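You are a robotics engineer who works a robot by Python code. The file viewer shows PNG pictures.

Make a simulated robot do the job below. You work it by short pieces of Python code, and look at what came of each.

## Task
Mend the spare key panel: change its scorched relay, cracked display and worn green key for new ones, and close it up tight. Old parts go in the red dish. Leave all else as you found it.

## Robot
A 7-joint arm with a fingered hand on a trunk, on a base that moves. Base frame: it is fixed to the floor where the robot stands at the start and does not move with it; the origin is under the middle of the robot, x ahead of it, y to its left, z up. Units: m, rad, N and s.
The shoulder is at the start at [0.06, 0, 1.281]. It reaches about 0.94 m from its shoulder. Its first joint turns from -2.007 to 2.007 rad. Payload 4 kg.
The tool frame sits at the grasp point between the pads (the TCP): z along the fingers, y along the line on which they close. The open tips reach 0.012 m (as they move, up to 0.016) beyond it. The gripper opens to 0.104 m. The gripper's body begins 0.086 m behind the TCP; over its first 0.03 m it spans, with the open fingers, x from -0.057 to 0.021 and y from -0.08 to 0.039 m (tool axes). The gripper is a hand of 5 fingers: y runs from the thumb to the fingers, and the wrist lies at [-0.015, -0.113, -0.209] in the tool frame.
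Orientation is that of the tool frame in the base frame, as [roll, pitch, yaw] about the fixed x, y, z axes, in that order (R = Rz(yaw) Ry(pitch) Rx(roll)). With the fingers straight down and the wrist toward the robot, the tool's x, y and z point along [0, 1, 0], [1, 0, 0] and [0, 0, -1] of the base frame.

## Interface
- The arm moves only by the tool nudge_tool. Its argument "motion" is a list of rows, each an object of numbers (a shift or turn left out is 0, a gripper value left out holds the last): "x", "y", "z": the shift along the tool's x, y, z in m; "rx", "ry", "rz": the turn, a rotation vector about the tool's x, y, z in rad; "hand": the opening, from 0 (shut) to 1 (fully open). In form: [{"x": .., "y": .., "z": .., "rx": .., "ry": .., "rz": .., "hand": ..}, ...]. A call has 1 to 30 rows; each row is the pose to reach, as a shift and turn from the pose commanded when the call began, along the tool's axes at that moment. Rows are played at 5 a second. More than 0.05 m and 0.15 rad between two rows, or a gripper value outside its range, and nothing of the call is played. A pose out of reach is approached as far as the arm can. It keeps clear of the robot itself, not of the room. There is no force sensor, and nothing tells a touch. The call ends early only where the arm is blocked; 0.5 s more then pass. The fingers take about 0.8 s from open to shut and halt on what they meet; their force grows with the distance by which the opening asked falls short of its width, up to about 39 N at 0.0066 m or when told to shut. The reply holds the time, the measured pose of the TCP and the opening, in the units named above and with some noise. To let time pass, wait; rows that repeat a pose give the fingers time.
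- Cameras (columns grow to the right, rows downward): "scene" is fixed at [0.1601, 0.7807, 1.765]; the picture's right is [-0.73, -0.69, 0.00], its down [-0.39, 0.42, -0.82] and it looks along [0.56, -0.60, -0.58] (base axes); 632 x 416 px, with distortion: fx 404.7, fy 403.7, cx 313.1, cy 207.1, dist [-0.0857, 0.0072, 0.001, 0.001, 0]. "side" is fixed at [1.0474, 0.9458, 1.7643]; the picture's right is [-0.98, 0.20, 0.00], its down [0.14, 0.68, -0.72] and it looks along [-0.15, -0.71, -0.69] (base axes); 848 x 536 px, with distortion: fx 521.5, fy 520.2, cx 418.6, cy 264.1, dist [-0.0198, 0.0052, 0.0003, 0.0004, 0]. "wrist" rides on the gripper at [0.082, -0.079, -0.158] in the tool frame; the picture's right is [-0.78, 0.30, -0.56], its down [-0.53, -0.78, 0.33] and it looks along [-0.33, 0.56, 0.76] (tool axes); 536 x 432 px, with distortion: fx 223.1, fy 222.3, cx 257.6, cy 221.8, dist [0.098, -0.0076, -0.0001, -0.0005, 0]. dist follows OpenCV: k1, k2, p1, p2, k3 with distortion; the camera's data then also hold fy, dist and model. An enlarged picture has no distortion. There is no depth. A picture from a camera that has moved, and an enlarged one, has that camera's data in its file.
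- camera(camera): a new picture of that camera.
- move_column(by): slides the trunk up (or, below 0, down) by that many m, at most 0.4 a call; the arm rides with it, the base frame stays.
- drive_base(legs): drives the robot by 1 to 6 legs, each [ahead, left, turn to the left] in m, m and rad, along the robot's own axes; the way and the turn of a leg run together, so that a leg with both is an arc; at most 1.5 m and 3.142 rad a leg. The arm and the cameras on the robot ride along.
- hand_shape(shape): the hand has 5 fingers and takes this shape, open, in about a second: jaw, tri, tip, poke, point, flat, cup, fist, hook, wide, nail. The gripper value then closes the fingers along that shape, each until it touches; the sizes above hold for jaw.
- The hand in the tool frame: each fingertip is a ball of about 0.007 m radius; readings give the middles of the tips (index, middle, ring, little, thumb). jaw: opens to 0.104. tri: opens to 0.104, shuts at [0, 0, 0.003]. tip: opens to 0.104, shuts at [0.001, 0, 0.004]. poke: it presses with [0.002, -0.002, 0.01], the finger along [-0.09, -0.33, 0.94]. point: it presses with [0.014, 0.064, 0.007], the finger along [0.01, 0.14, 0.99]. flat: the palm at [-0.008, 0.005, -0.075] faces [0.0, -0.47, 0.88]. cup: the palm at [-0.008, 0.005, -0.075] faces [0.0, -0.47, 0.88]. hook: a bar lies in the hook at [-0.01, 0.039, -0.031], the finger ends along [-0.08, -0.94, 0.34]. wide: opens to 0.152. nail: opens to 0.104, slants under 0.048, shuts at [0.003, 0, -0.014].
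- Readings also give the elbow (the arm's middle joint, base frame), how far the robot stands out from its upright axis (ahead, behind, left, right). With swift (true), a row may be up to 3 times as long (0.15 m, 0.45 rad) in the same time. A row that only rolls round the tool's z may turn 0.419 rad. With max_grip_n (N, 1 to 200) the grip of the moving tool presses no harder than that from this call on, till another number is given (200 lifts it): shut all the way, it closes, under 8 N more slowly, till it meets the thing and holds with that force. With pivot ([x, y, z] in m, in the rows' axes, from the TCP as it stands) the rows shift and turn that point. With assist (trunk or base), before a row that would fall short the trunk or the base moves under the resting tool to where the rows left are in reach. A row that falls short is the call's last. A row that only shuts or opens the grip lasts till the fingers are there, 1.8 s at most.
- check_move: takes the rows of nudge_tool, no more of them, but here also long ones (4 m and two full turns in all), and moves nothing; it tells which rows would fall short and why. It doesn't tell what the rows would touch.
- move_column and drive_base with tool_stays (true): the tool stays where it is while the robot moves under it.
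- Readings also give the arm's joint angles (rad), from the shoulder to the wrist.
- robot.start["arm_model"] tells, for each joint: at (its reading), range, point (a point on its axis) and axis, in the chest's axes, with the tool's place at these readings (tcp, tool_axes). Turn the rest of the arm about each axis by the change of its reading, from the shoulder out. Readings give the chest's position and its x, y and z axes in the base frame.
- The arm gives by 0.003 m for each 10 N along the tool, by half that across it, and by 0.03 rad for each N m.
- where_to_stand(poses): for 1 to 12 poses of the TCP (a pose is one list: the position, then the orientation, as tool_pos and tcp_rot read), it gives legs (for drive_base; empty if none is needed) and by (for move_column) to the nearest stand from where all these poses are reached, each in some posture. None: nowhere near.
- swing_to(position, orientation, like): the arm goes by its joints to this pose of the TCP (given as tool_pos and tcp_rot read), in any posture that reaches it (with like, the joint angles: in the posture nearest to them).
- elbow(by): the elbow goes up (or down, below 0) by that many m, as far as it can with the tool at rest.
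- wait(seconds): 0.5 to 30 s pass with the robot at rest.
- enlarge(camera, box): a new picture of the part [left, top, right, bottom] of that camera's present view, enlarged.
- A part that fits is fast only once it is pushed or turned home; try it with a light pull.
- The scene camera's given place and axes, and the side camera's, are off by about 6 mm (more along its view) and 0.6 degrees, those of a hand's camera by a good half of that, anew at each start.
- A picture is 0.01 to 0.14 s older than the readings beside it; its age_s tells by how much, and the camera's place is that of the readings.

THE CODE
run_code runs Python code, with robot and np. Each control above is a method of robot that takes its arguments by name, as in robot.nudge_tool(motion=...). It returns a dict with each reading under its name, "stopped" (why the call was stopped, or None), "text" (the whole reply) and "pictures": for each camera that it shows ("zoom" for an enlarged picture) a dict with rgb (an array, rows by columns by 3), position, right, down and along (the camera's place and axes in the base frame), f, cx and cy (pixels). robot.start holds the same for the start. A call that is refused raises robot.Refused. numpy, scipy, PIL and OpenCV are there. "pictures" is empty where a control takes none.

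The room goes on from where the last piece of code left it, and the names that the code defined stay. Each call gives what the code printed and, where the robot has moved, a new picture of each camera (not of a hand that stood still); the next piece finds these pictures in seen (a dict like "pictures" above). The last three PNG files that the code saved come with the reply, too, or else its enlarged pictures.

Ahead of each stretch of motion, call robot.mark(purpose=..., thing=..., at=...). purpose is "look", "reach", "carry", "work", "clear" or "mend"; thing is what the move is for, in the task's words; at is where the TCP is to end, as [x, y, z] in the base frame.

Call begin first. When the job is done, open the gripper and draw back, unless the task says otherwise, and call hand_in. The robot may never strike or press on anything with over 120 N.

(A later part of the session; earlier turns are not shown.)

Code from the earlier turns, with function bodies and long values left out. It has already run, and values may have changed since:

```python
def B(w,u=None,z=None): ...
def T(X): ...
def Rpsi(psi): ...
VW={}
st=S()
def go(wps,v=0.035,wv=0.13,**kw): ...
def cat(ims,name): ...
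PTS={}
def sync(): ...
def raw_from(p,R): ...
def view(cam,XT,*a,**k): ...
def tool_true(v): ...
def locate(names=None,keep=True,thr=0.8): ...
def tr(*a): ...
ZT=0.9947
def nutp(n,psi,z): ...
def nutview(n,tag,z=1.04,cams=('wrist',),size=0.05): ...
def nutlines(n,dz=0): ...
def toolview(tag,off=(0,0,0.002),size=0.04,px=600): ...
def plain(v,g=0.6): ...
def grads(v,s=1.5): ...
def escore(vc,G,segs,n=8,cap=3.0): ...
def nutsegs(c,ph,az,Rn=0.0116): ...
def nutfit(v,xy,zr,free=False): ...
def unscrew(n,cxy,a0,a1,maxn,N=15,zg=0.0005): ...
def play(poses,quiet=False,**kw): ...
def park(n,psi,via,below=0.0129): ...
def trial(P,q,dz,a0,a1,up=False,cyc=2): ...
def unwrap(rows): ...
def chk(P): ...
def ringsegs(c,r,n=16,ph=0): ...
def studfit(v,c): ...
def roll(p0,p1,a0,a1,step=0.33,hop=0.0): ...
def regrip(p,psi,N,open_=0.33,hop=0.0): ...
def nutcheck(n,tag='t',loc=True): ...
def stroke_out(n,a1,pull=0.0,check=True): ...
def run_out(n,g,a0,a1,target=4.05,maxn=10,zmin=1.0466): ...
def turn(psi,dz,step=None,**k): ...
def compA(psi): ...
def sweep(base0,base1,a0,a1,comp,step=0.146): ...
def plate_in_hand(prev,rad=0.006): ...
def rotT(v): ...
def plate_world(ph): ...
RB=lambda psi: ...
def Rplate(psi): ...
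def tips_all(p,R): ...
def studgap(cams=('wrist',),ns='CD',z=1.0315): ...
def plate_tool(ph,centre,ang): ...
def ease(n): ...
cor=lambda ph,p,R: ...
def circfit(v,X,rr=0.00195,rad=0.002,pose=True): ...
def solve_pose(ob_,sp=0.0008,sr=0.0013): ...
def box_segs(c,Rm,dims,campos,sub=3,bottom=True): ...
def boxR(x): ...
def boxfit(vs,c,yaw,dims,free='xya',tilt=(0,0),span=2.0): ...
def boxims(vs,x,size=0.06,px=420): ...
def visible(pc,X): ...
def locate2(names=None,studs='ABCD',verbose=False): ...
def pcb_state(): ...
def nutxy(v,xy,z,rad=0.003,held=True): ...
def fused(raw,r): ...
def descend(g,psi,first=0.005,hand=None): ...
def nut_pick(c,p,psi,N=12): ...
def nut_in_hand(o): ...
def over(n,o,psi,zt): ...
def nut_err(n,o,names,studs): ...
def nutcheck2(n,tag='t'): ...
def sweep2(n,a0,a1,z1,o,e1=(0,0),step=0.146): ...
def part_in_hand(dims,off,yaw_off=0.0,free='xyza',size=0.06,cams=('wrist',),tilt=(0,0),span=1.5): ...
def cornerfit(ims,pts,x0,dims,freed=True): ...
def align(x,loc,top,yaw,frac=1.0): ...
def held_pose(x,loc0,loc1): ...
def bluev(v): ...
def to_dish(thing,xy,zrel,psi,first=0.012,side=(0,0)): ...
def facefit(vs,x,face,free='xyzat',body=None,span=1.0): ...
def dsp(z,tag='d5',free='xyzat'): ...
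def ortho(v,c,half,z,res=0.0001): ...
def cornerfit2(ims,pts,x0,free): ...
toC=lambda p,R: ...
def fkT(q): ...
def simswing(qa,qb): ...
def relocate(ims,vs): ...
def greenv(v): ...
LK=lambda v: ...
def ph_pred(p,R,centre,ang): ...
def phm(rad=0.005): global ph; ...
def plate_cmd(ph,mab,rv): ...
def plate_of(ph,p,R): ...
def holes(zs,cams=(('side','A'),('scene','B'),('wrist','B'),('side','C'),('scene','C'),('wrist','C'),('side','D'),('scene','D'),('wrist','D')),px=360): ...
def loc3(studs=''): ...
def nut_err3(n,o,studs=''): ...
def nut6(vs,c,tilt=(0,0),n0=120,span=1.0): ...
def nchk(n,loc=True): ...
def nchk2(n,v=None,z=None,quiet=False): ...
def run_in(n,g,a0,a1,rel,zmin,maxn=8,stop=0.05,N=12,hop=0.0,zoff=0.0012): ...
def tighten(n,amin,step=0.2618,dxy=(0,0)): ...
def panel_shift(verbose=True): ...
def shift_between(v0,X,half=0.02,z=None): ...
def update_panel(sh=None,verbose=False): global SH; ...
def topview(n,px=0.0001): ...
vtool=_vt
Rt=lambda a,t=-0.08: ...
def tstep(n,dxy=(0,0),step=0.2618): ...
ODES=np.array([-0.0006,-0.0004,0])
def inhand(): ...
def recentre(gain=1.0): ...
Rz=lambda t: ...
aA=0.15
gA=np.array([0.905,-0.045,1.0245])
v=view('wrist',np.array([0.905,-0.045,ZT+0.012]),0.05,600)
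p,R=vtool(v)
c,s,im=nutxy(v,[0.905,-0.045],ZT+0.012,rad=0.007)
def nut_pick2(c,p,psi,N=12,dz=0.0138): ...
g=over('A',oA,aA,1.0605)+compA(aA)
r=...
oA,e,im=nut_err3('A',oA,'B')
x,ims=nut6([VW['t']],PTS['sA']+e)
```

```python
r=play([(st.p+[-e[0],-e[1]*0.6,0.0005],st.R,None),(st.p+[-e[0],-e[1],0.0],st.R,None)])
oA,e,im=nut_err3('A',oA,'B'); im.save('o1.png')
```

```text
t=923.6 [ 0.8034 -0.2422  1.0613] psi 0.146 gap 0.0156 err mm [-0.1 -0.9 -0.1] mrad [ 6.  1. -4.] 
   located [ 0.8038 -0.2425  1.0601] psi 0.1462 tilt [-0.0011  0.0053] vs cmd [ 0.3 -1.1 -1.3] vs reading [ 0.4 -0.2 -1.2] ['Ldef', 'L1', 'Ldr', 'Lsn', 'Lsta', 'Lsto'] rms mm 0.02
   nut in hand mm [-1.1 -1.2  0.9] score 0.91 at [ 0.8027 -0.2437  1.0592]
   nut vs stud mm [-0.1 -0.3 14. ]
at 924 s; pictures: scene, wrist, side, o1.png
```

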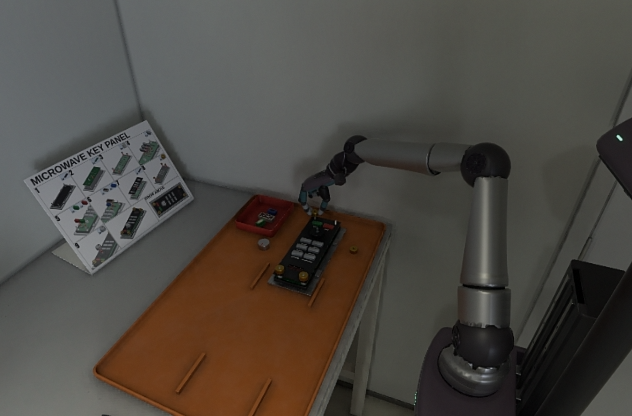

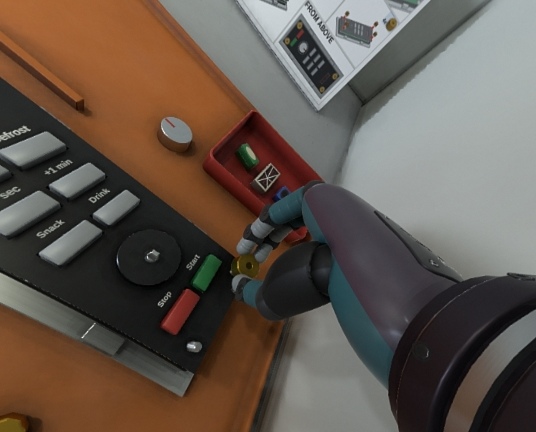

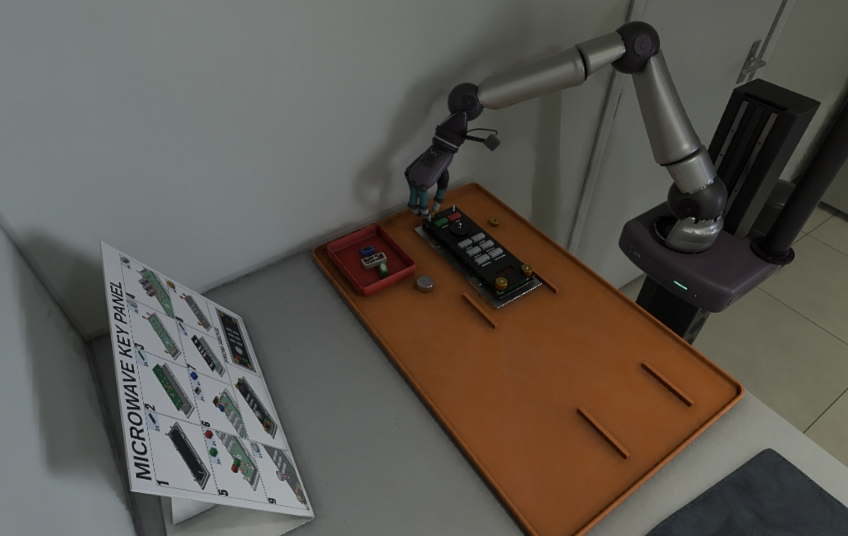

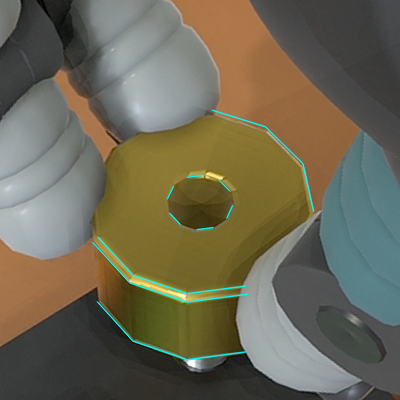

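```python
p0=st.p+[-e[0],-e[1],0]; zt=1.0452+e[2]
r=play([(p0+[0,0,dz],st.R,None) for dz in (-0.002,-0.005,-0.009,1.0473-zt)])
oA,e,im=nut_err3('A',oA,'B'); im2=nchk2('A',z=1.0473); cat([im,im2],'o1.png'); print(st.p)
```

```text
t=924.9 [ 0.8017 -0.2418  1.0492] psi 0.146 gap 0.0154 err mm [-2.  -0.7 -0.2] mrad [ 6.  1. -4.] 
   located [ 0.8029 -0.2421  1.0488] psi 0.1457 tilt [-0.0004  0.0056] vs cmd [-0.7 -1.  -0.6] vs reading [ 1.2 -0.3 -0.4] ['Ldef', 'L1', 'Ldr', 'Lsn', 'Lsta', 'Lsto'] rms mm 0.03
   nut in hand mm [-1.2 -1.4  0.9] score 0.95 at [ 0.8017 -0.2435  1.048 ]
   nut vs stud mm [-1.2 -0.1  2.8]
   nut: 4.00 turns from tight (0.65), phase 17.0 (0.66)
[ 0.8036 -0.2411  1.0494]
at 925 s; pictures: scene, wrist, side, o1.png
```

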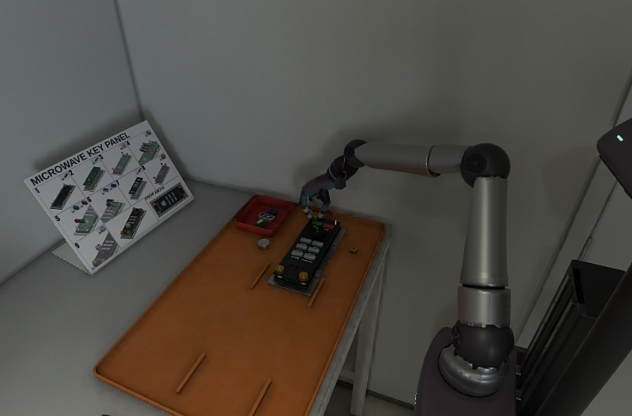

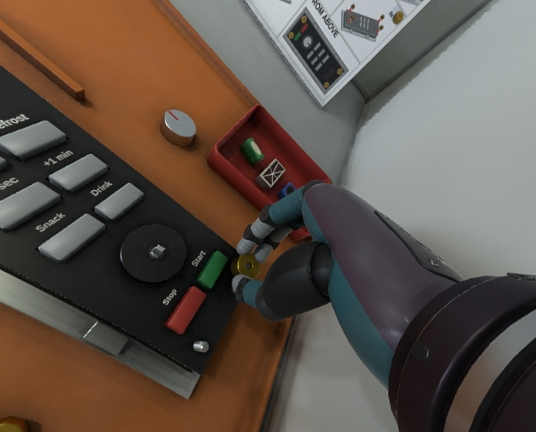

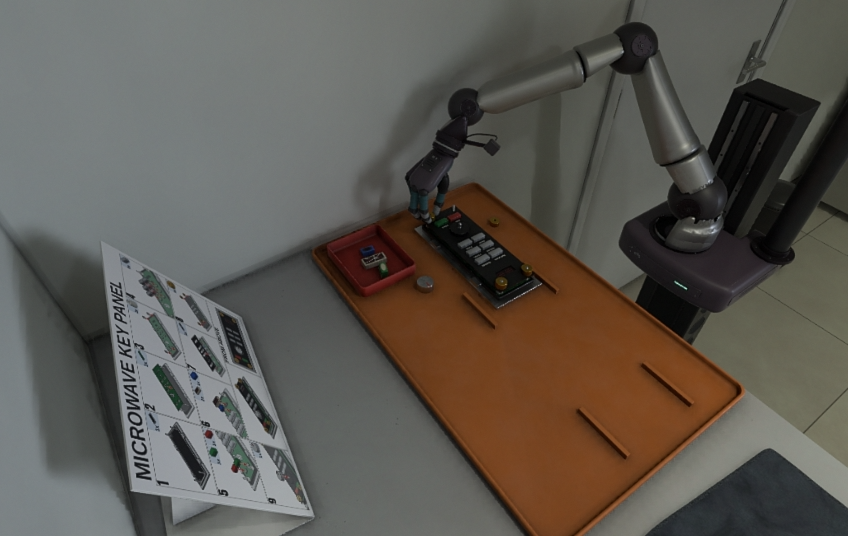

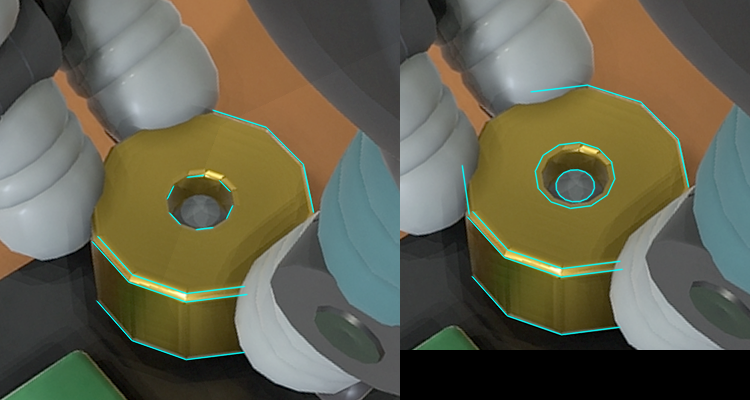

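```python
robot.mark(purpose='work',thing='nut of the key panel',at=B(*st.p).tolist())
r=play(sweep2('A',aA,-2.65,st.p[2]-0.0012,oA,(-0.0003,0))); st.psi=-2.65
loc3('B'); im=nchk2('A'); print(st.nut['c'],PTS['sA'],inhand()*1000, r['joint angles'],st.p); im.save('o1.png')
```

```text
t=929.5 [ 0.8036 -0.2445  1.0493] psi -2.649 gap 0.0144 err mm [1.1 0.6 1.1] mrad [-3.  2.  1.] 
   located [ 0.8014 -0.2458  1.0482] psi -2.6498 tilt [-0.0011 -0.0028] vs cmd [-1.1 -0.7 -0.1] vs reading [-2.2 -1.3 -1.1] ['Lhalf', 'L1', 'L10', 'Ldr', 'Lsn'] rms mm 0.03
   nut: 3.60 turns from tight (0.68), phase 6.9 (0.72)
[ 0.8017 -0.2436  1.0467] [ 0.8028 -0.2434  1.0452] [-1.7987 -1.3369  1.4542] [0.267, 0.963, -0.387, 0.719, -0.243, 1.833, 2.075] [ 0.8025 -0.2451  1.0482]
at 930 s; pictures: scene, wrist, side, o1.png
```

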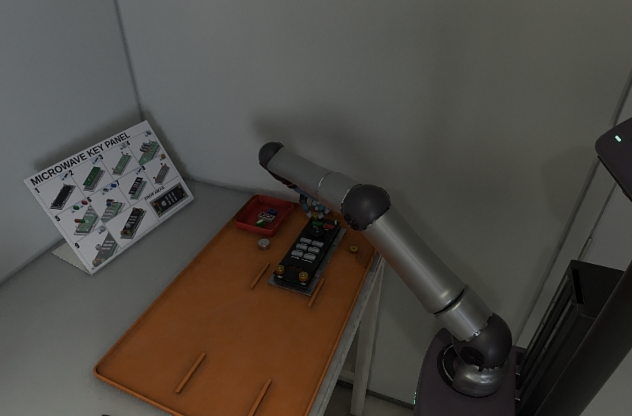

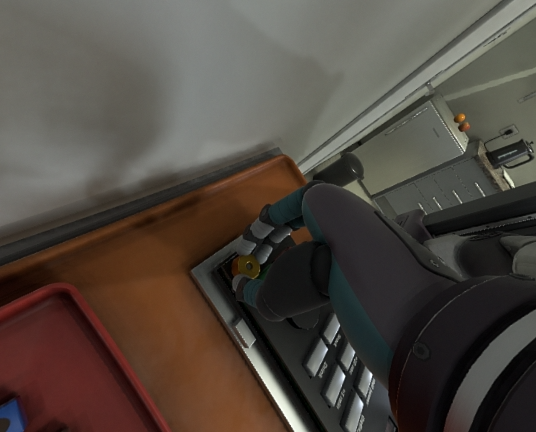

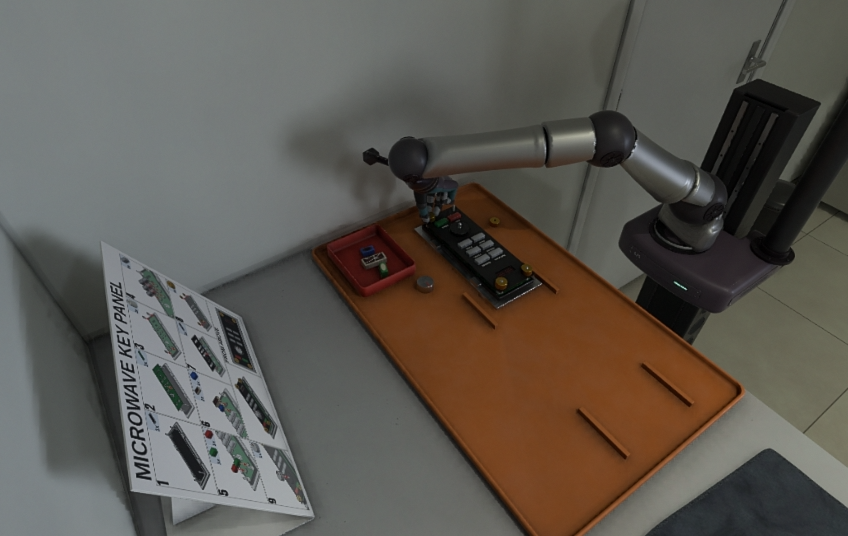

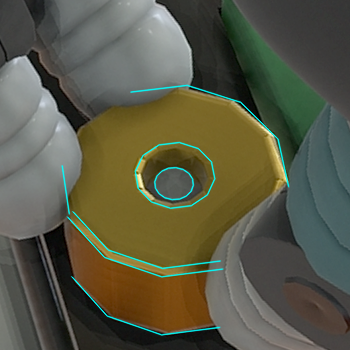

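```python
sA=np.array([0.8017,-0.2436,0]); relA=3.57
tgt=lambda a,z,err:np.array([*(sA-T(Rpsi(a)@ODES))[:2],z])-np.array([err[0],err[1],0])
q=tgt(0.15,1.0482,(0.0,0.002))
r=play([(st.p,st.R,0.33)]+roll(st.p,q,st.psi,0.15,0.40,0.002)); st.psi=0.15
loc3('B'); im=nchk2('A',z=1.0467); print(st.nut['c'],inhand()*1000, r['joint angles'],st.p); im.save('o1.png')
```

```text
t=933.0 [ 0.8025 -0.2454  1.0487] psi 0.152 gap 0.0344 err mm [ 0.5 -0.5  0.5] mrad [1. 4. 2.] 
   located [ 0.8023 -0.2454  1.0469] psi 0.1519 tilt [-0.0038  0.0018] vs cmd [ 0.3 -0.4 -1.3] vs reading [-0.2  0.  -1.8] ['L1', 'Ldr', 'Lsn', 'Lsta', 'Lsto'] rms mm 0.02
   nut: 3.65 turns from tight (0.81), phase 8.5 (0.70)
[ 0.802  -0.2439  1.0467] [ 1.5526 -0.0472  0.1519] [1.239, 0.689, 0.792, 1.365, -0.009, 0.789, -0.836] [ 0.802  -0.2449  1.0482]
at 933 s; pictures: scene, wrist, side, o1.png
```

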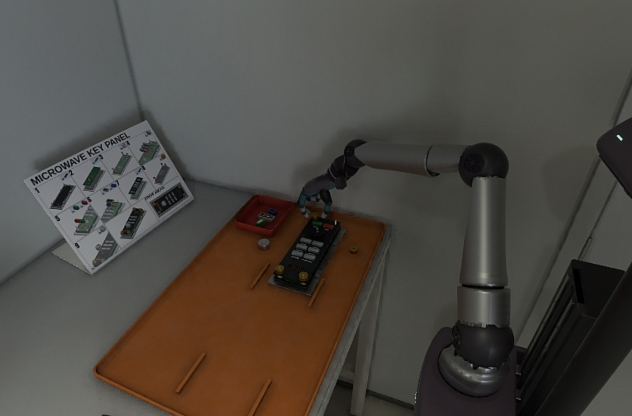

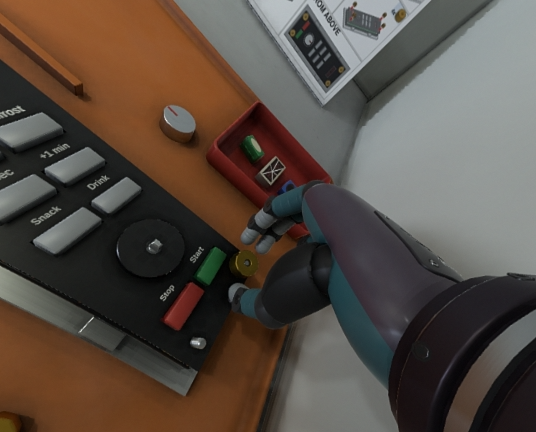

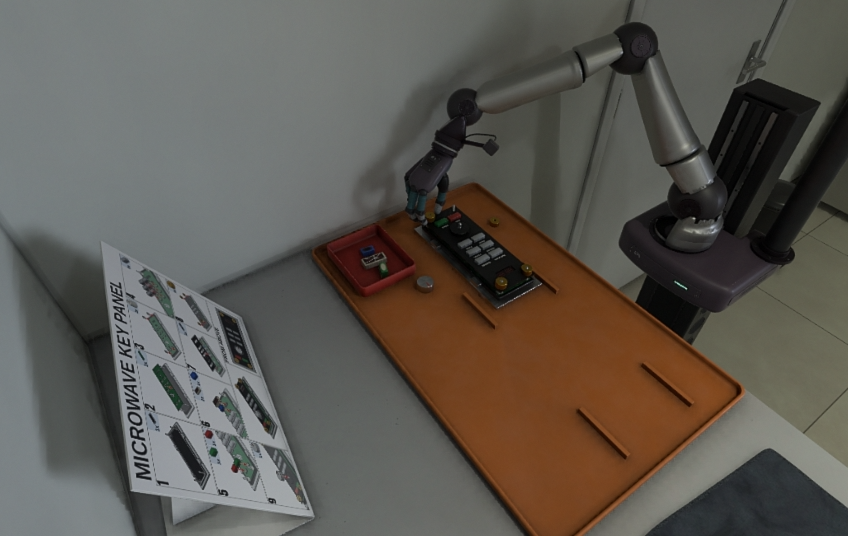

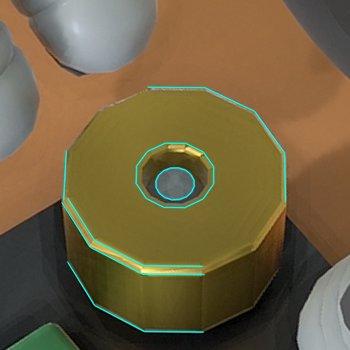

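```python
gA=np.array([0.8023,-0.2431]); q=np.array([*gA,1.0486])
r=play([(q,st.R,None),(q,st.R,0.0)],max_grip_n=12,quiet=True)
r=turn(-2.65,-0.00045,quiet=True); nchk2('A'); print(inhand()*1000,(np.array(r['fingertips'])[[0,1,4]]*1000).round(1).tolist())
relA=0.5*(st.nut['rel']+3.15)
if abs(st.nut['rel']-3.15)<0.3: relA=run_in('A',gA,0.15,-2.65,relA,1.0470,maxn=3,stop=0.2,N=12,hop=0.002,zoff=0.0018)
print(relA,st.p,inhand()*1000); panel_shift(False)
```

```text
nut: 3.24 turns from tight (0.86), phase 26.7 (0.72)
[ 1.3687 -0.8372  0.2196] [[8.9, 14.8, 3.9], [-8.9, 13.2, 4.0], [-0.1, -16.0, 3.7]]
   nut: 2.82 turns from tight (0.89), phase 11.8 (0.70)
   t=947 expected 2.75 tips [[8.5, 13.9, 3.7], [-9.1, 13.3, 3.6], [1.4, -16.6, 3.0]] 
   nut: 2.33 turns from tight (0.92), phase 2.0 (0.74)
   t=956 expected 2.34 tips [[9.1, 13.4, 4.2], [-10.2, 12.0, 3.5], [0.0, -16.2, 3.6]] 
   nut: 1.95 turns from tight (0.79), phase 26.1 (0.73)
   t=965 expected 1.89 tips [[10.0, 14.9, 3.8], [-9.6, 13.0, 2.6], [2.4, -15.5, 3.6]] 
1.9224914228072734 [ 0.8023 -0.2431  1.0468] [ 2.1552 -0.1163  0.7727]
   plate shift mm [0.64 3.23] turn mrad -2.5 n 16
at 965 s; pictures: scene, wrist, side, o1.png
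```

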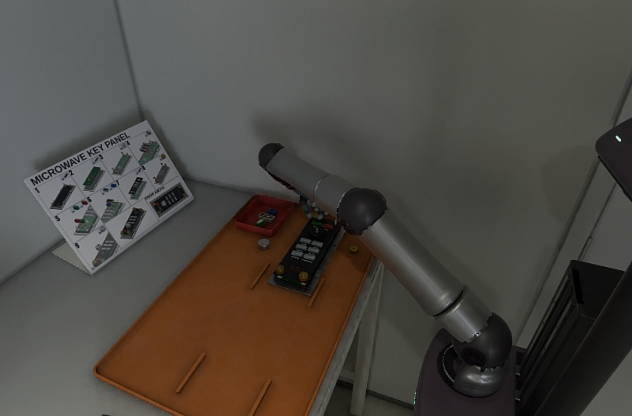

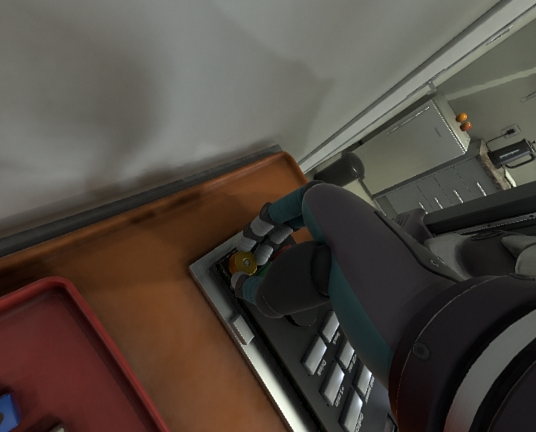

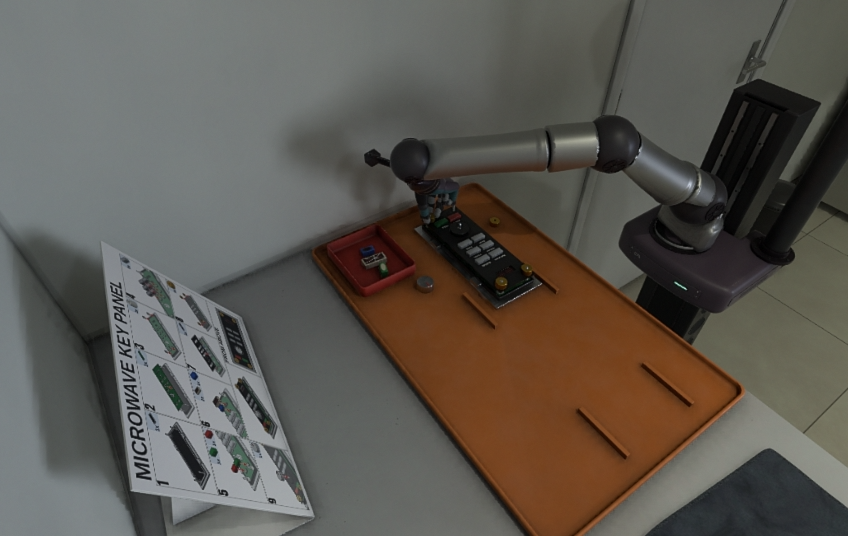

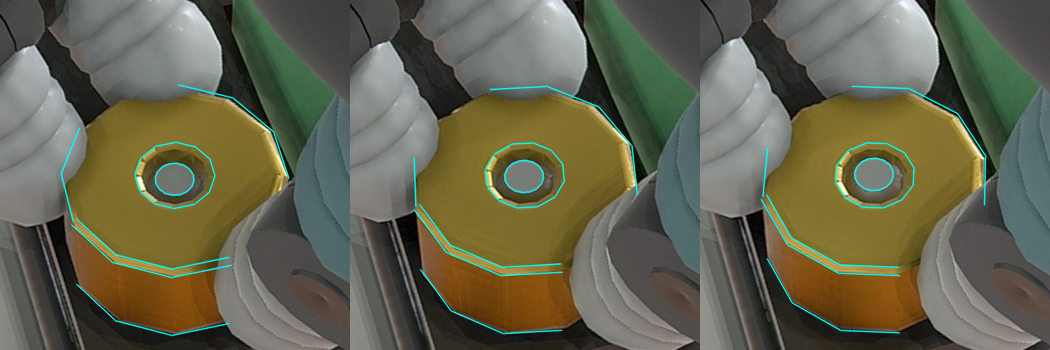

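```python
gA=np.array([0.8027,-0.2437])
relA=run_in('A',gA,0.15,-2.65,relA,1.0466,maxn=4,stop=0.05,N=12,hop=0.002,zoff=0.0018)
print(relA,st.p,inhand()*1000); panel_shift(False)
```

```text
nut: 1.44 turns from tight (0.61), phase 25.2 (0.72)
   t=974 expected 1.48 tips [[9.2, 17.0, 3.2], [-8.5, 12.8, 3.1], [0.8, -15.2, 1.3]] 
   nut: 1.03 turns from tight (0.64), phase 3.2 (0.69)
   t=983 expected 1.01 tips [[8.8, 14.5, 4.8], [-9.1, 12.6, 3.3], [0.8, -16.8, 3.4]] 
   nut: 0.71 turns from tight (0.65), phase 2.2 (0.70)
   t=992 expected 0.58 tips [[9.5, 14.8, 3.9], [-9.7, 12.6, 3.7], [0.6, -15.2, 1.8]] 
   nut: 0.46 turns from tight (0.64), phase 5.1 (0.61)
   t=1000 expected 0.20 tips [[9.5, 14.8, 3.9], [-8.4, 12.7, 4.2], [0.2, -15.1, 3.0]] 
0.32913367418321676 [ 0.8027 -0.2437  1.0462] [ 0.7763 -0.3925  3.6552]
   plate shift mm [0.67 3.21] turn mrad -2.7 n 16
at 1000 s; pictures: scene, wrist, side, o1.png
```

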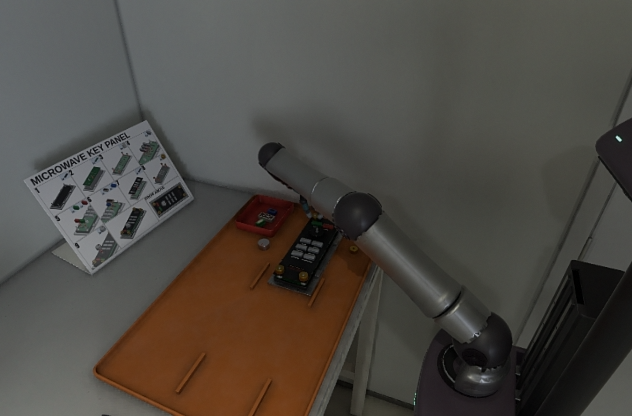

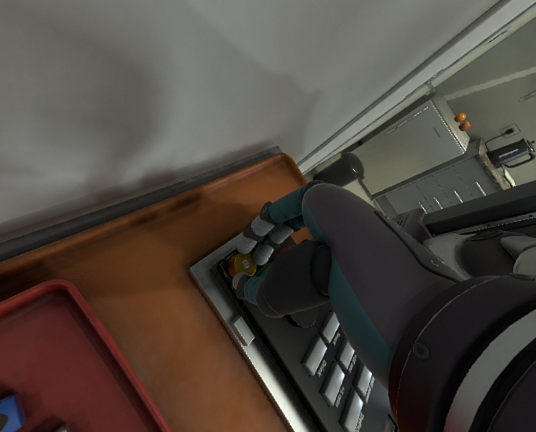

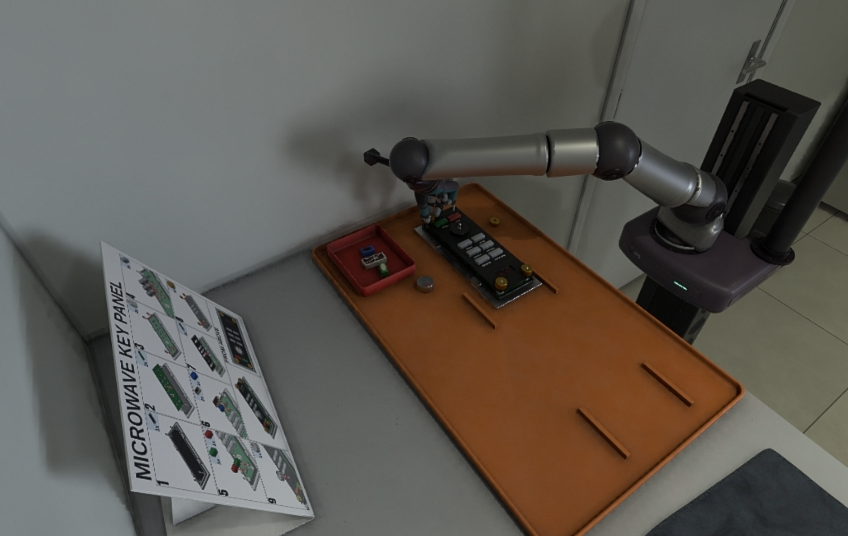

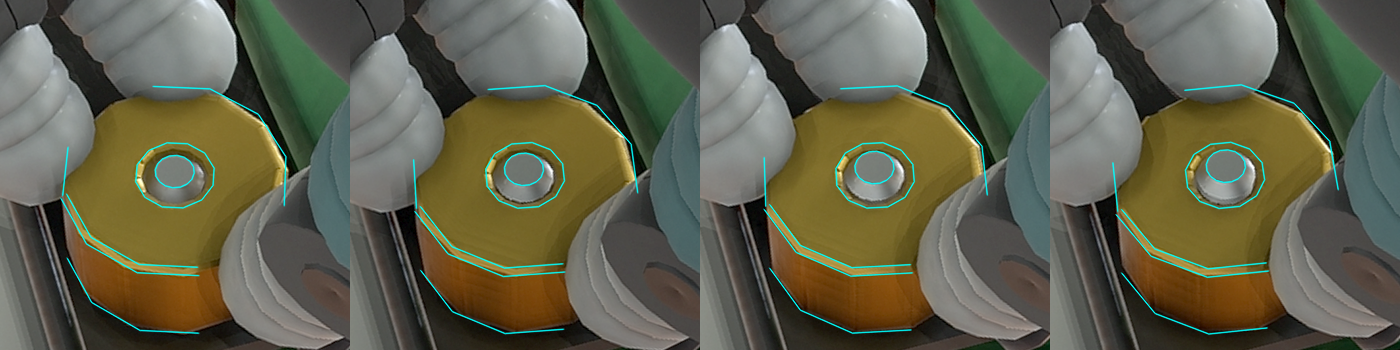

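```python
nchk2('A',z=1.0434)
regrip([gA[0],gA[1],1.0462],0.15,12,hop=0.002)
r=turn(-2.65,-0.0002,quiet=True); im=nchk2('A',z=1.0431); print(inhand()*1000,(np.array(r['fingertips'])[[0,1,4]]*1000).round(1).tolist())
cat([im,topview('A',0.00007)],'o1.png'); loc3('B'); panel_shift(False)
```

```text
nut: 0.13 turns from tight (0.63), phase 29.0 (0.73)
   nut: 0.07 turns from tight (0.68), phase 7.8 (0.61)
[-0.0635 -1.4499  6.9487] [[8.8, 8.3, 2.2], [-9.4, 13.4, 2.4], [-5.6, -9.3, -0.9]]
   located [ 0.8005 -0.2446  1.0504] psi -2.6458 tilt [-0.0016 -0.0106] vs cmd [-2.2 -0.9  4.4] vs reading [-1.  -2.1 -2. ] ['Lhalf', 'L1', 'L10', 'Ldr', 'Lsn'] rms mm 0.03
   plate shift mm [0.64 3.23] turn mrad -2.9 n 16
at 1009 s; pictures: scene, wrist, side, o1.png
```

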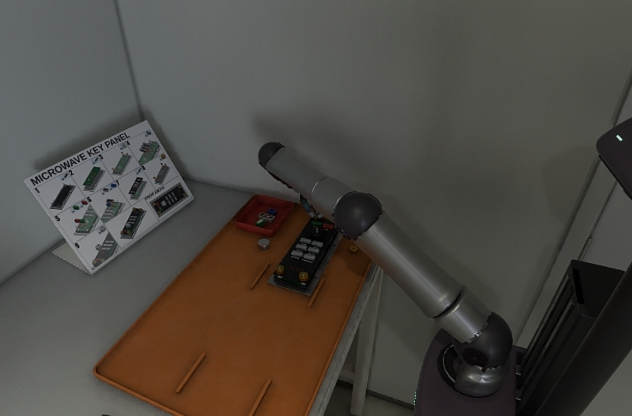

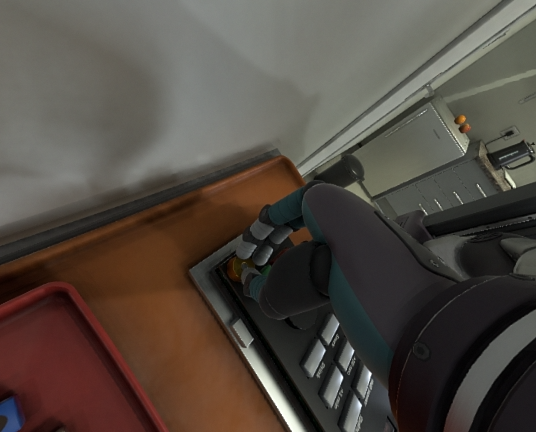

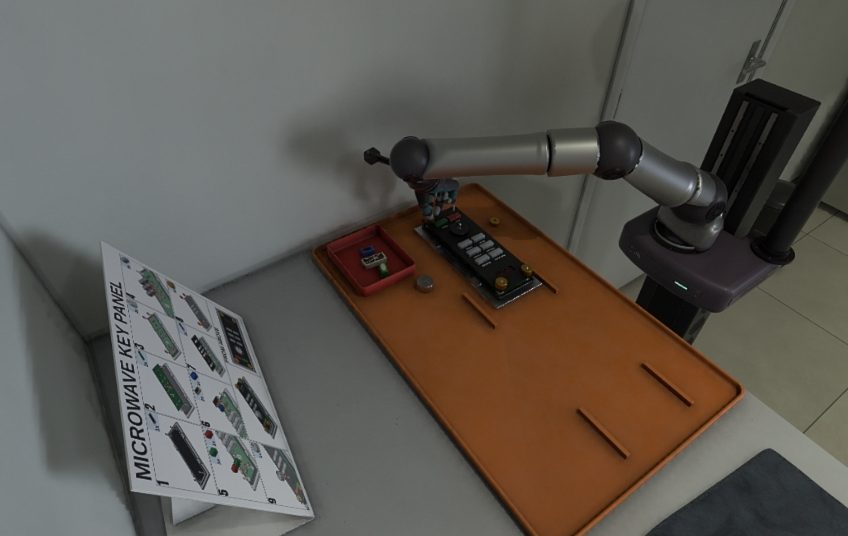

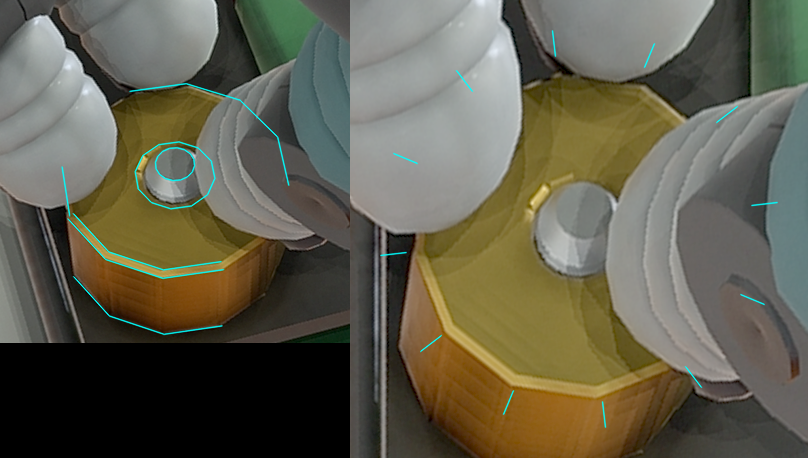

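```python
sA=np.array([0.8018,-0.2437,0])
q=tgt(-1.97,1.0448,(-0.0008,-0.0002))
A=np.linspace(st.psi,-1.97,6)[1:]
r=play([(st.p,st.R,0.33)]+[(st.p+(q-st.p)*(i+1)/5,Rpsi(a),None) for i,a in enumerate(A)]); st.psi=-1.97
loc3('B'); im=nchk2('A',z=1.0430); print(st.nut['c'],inhand()*1000); cat([im,topview('A',0.00007)],'o1.png')
```

```text
t=1011.2 [ 0.8025 -0.2432  1.0454] psi -1.972 gap 0.035 err mm [-0.5  0.9  0.6] mrad [-1.  2. -2.] 
   locate: nothing seen
   nut: -0.01 turns from tight (0.68), phase 8.6 (0.68)
[ 0.8019 -0.243   1.0431] [-0.8434 -0.6252  0.9047]
at 1011 s; pictures: scene, wrist, side, o1.png
```

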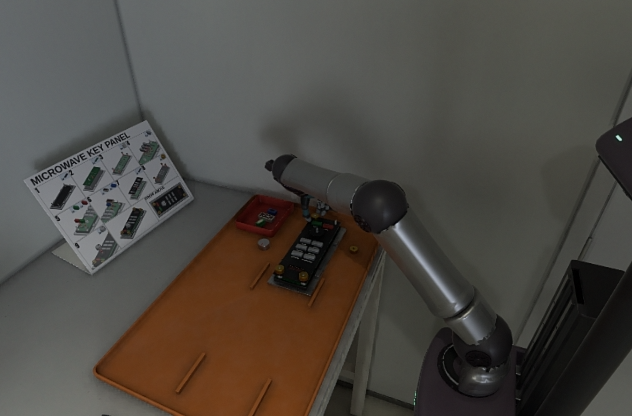

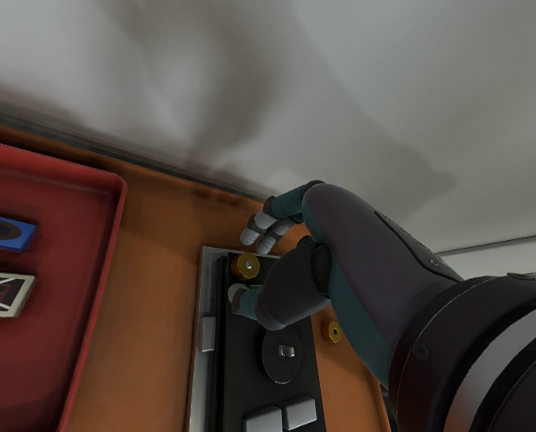

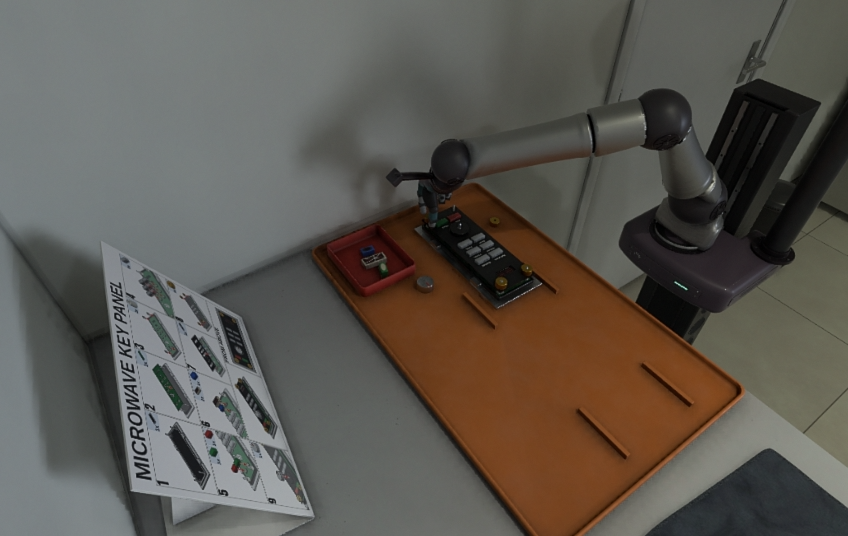

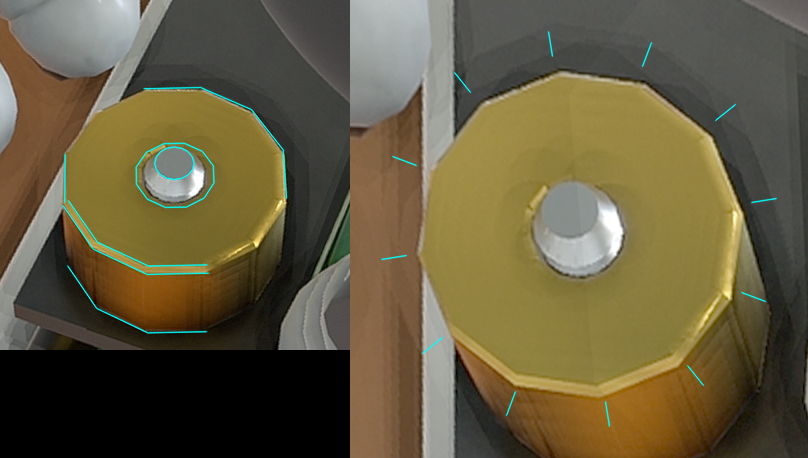

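```python
def tight_run(n,N,steps,step,ff=(0,0),close=True):
    ims=[]
    if close:
        r=play([(st.p,st.R,0.0)],max_grip_n=N,quiet=True); nchk2(n,z=1.043); print('   closed',(inhand()*1000).round(1),r['finger_gap'],(np.array(r['fingertips'])[[0,1,4]]*1000).round(1).tolist()); ims.append(topview(n))
    D=[]
    for k in range(steps):
        rc=np.clip(recentre(0.5),-0.0008,0.0008)
        d,im,r=tstep(n,(np.array([ff[0],ff[1],0])+rc)[:2],step=step); ims.append(im); D.append(d)
        if r['finger_gap']<0.007 or (len(D)>1 and abs(D[-1])<4 and abs(D[-2])<4): break
    cat(ims,'o1.png'); panel_shift(False); return D
tight_run('A',16,3,0.2267)
```

```text
nut: -0.06 turns from tight (0.63), phase 6.0 (0.62)
   closed [-0.4 -1.5  0.6] 0.0152 [[10.0, 11.8, 4.0], [-9.5, 13.0, 2.9], [0.1, -17.4, 2.9]]
   nut: -0.06 turns from tight (0.60), phase 6.7 (0.67)
   psi -2.20 followed -0.7 deg in hand [-1.5 -1.1  1. ] gap 0.0141 [[9.7, 12.2, 3.6], [-9.1, 13.8, 4.2], [-3.5, -15.9, 2.1]]
   nut: -0.03 turns from tight (0.63), phase 25.6 (0.66)
   psi -2.42 followed 11.1 deg in hand [-1.6 -1.2  0.8] gap 0.0137 [[8.9, 11.0, 3.8], [-9.1, 13.8, 4.2], [-3.5, -15.9, 2.1]]
   nut: -0.07 turns from tight (0.68), phase 16.5 (0.68)
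   psi -2.65 followed 9.2 deg in hand [-1.9 -1.1  0.8] gap 0.0136 [[8.9, 11.0, 3.8], [-9.1, 13.8, 4.2], [-1.9, -16.4, 2.7]]
   plate shift mm [0.62 3.27] turn mrad -3.0 n 16
at 1016 s; pictures: scene, wrist, side, o1.png
```

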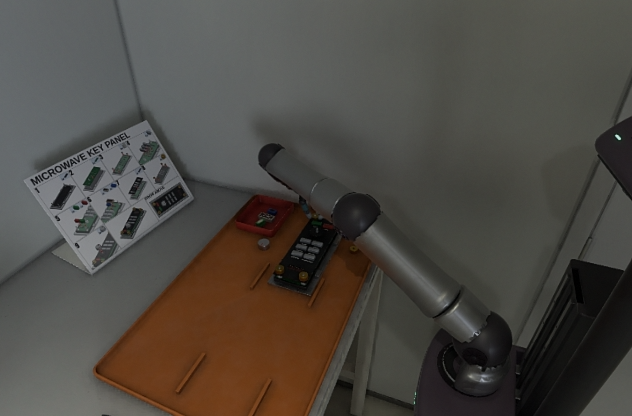

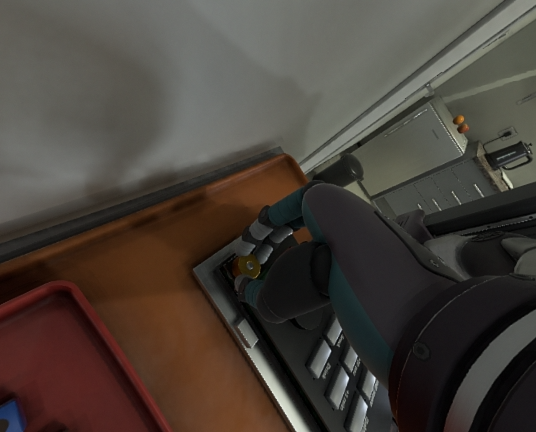

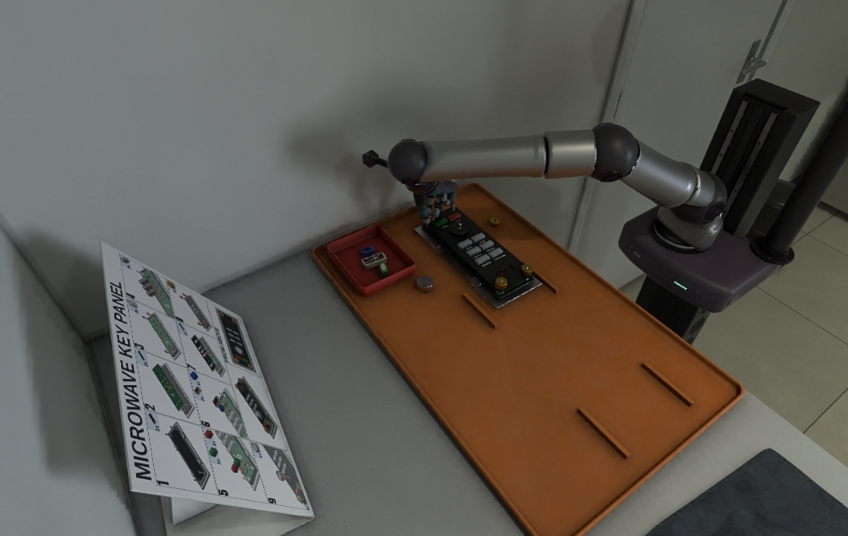

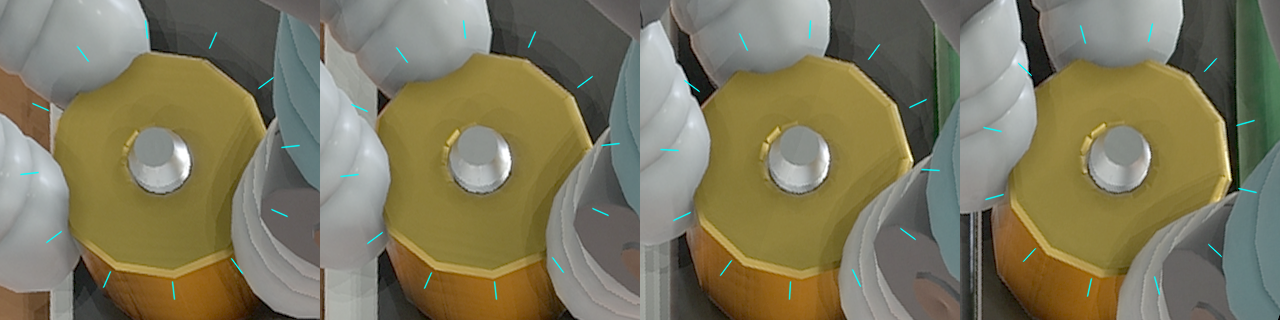

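```python
def short_stroke(n,s,a0,a1,z,err0,err1,N,nst=3):
    global sA
    q=np.array([*(s-T(Rpsi(a0)@ODES))[:2],z])-np.array([err0[0],err0[1],0])
    m=int(np.ceil(abs(a0-st.psi)/0.148)); A=np.linspace(st.psi,a0,m+1)[1:]
    r=play([(st.p,st.R,0.30)]+[(st.p+(q-st.p)*(i+1)/m,Rpsi(a),None) for i,a in enumerate(A)]+[(q,Rpsi(a0),0.0)],max_grip_n=N,quiet=True); st.psi=a0
    nchk2(n,z=1.043); print('   closed',(inhand()*1000).round(1),r['finger_gap'],(np.array(r['fingertips'])[[0,1,4]]*1000).round(1).tolist())
    return tight_run(n,N,nst,(a0-a1)/nst,ff=(np.array(err0)-err1)/nst,close=False)
print(st.p)
D=short_stroke('A',sA,-1.88,-2.68,1.0448,(-0.0008,-0.0002),(-0.0008,-0.0002),16)
```

```text
[ 0.8031 -0.2424  1.0448]
   nut: -0.20 turns from tight (0.66), phase 25.0 (0.63)
   closed [-0.9 -0.5  1.8] 0.0154 [[9.2, 14.4, 3.7], [-9.5, 13.5, 3.6], [0.2, -15.3, 3.5]]
   nut: -0.15 turns from tight (0.64), phase 13.8 (0.62)
   psi -2.15 followed 11.2 deg in hand [-1.9 -0.6  1.1] gap 0.0147 [[8.7, 13.0, 2.7], [-8.0, 13.9, 4.2], [-2.8, -15.1, 1.8]]
   nut: -0.15 turns from tight (0.64), phase 20.9 (0.70)
   psi -2.41 followed 22.9 deg in hand [-0.5 -0.9  0.5] gap 0.0139 [[8.7, 13.0, 2.7], [-8.0, 13.9, 4.2], [-2.8, -15.1, 1.8]]
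   nut: 4.50 turns from tight (0.24), phase 3.0 (0.23)
   psi -2.68 followed 17.9 deg in hand [ 2.5 -2.9 -4.3] gap 0.0129 [[7.3, 9.1, 2.2], [-9.3, 9.0, 2.9], [13.0, 0.8, -3.6]]
   plate shift mm [0.62 3.27] turn mrad -3.0 n 16
at 1024 s; pictures: scene, wrist, side, o1.png
```

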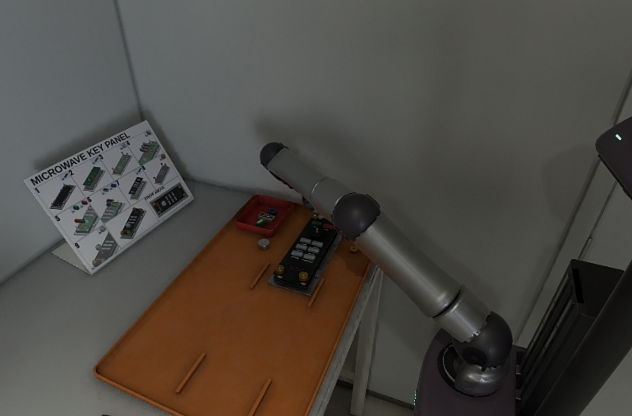

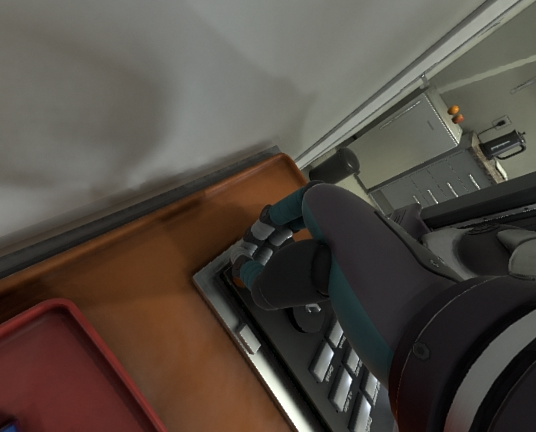

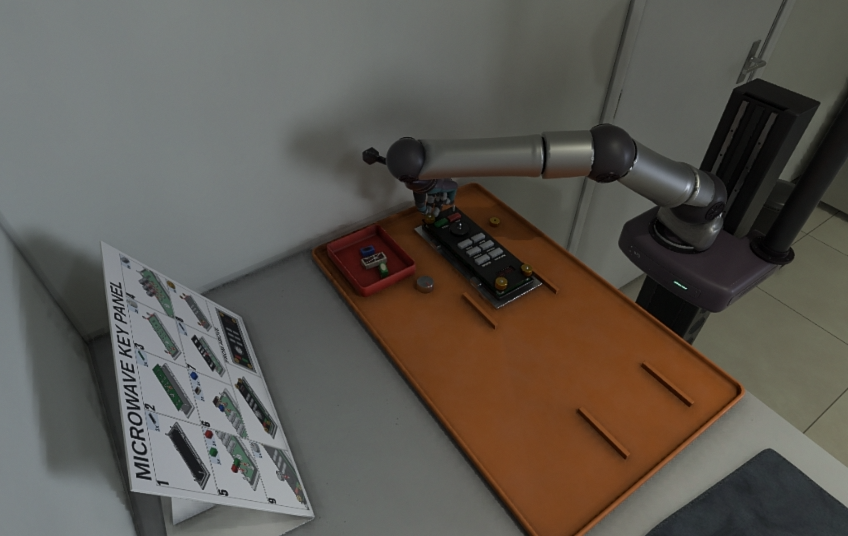

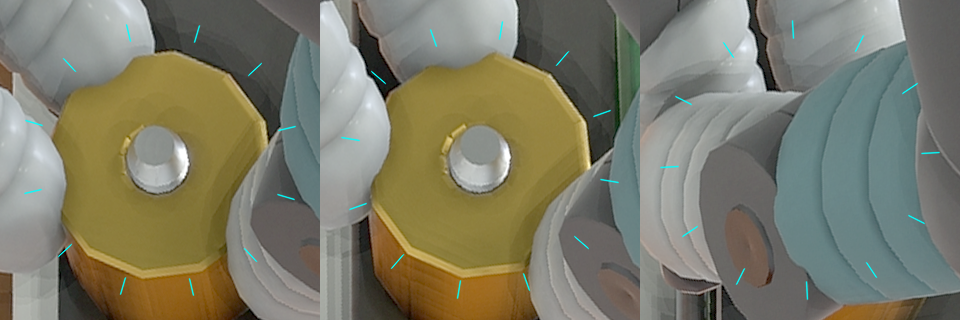

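```python
def reopen(n,s,a0,z,err0,t=0.0):
    q=np.array([*(s-T(Rpsi(a0)@ODES))[:2],z])-np.array([err0[0],err0[1],0])
    m=max(2,int(np.ceil(abs(a0-st.psi)/0.14))); A=np.linspace(st.psi,a0,m+1)[1:]
    r=play([(st.p,st.R,0.33)]+[(st.p+(q-st.p)*(i+1)/m,Rt(a,t*(i+1)/m),None) for i,a in enumerate(A)]); st.psi=a0
    im=nchk2(n,z=1.0430); print(st.nut['c'],inhand()*1000); cat([im,topview(n,0.00007)],'o1.png')
robot.mark(purpose='mend',thing='nut of the key panel',at=B(*sA[:2],1.044).tolist())
reopen('A',sA,-1.9,1.0438,(-0.0008,-0.0002),-0.03)
```

```text
t=1026.3 [ 0.8028 -0.2441  1.0458] psi -1.900 gap 0.0345 err mm [-0.2 -0.   2. ] mrad [-5.  1.  0.] 
   nut: -0.25 turns from tight (0.67), phase 20.3 (0.68)
[ 0.8013 -0.2439  1.0428] [-1.4294 -0.6068  1.6101]
at 1026 s; pictures: scene, wrist, side, o1.png
```

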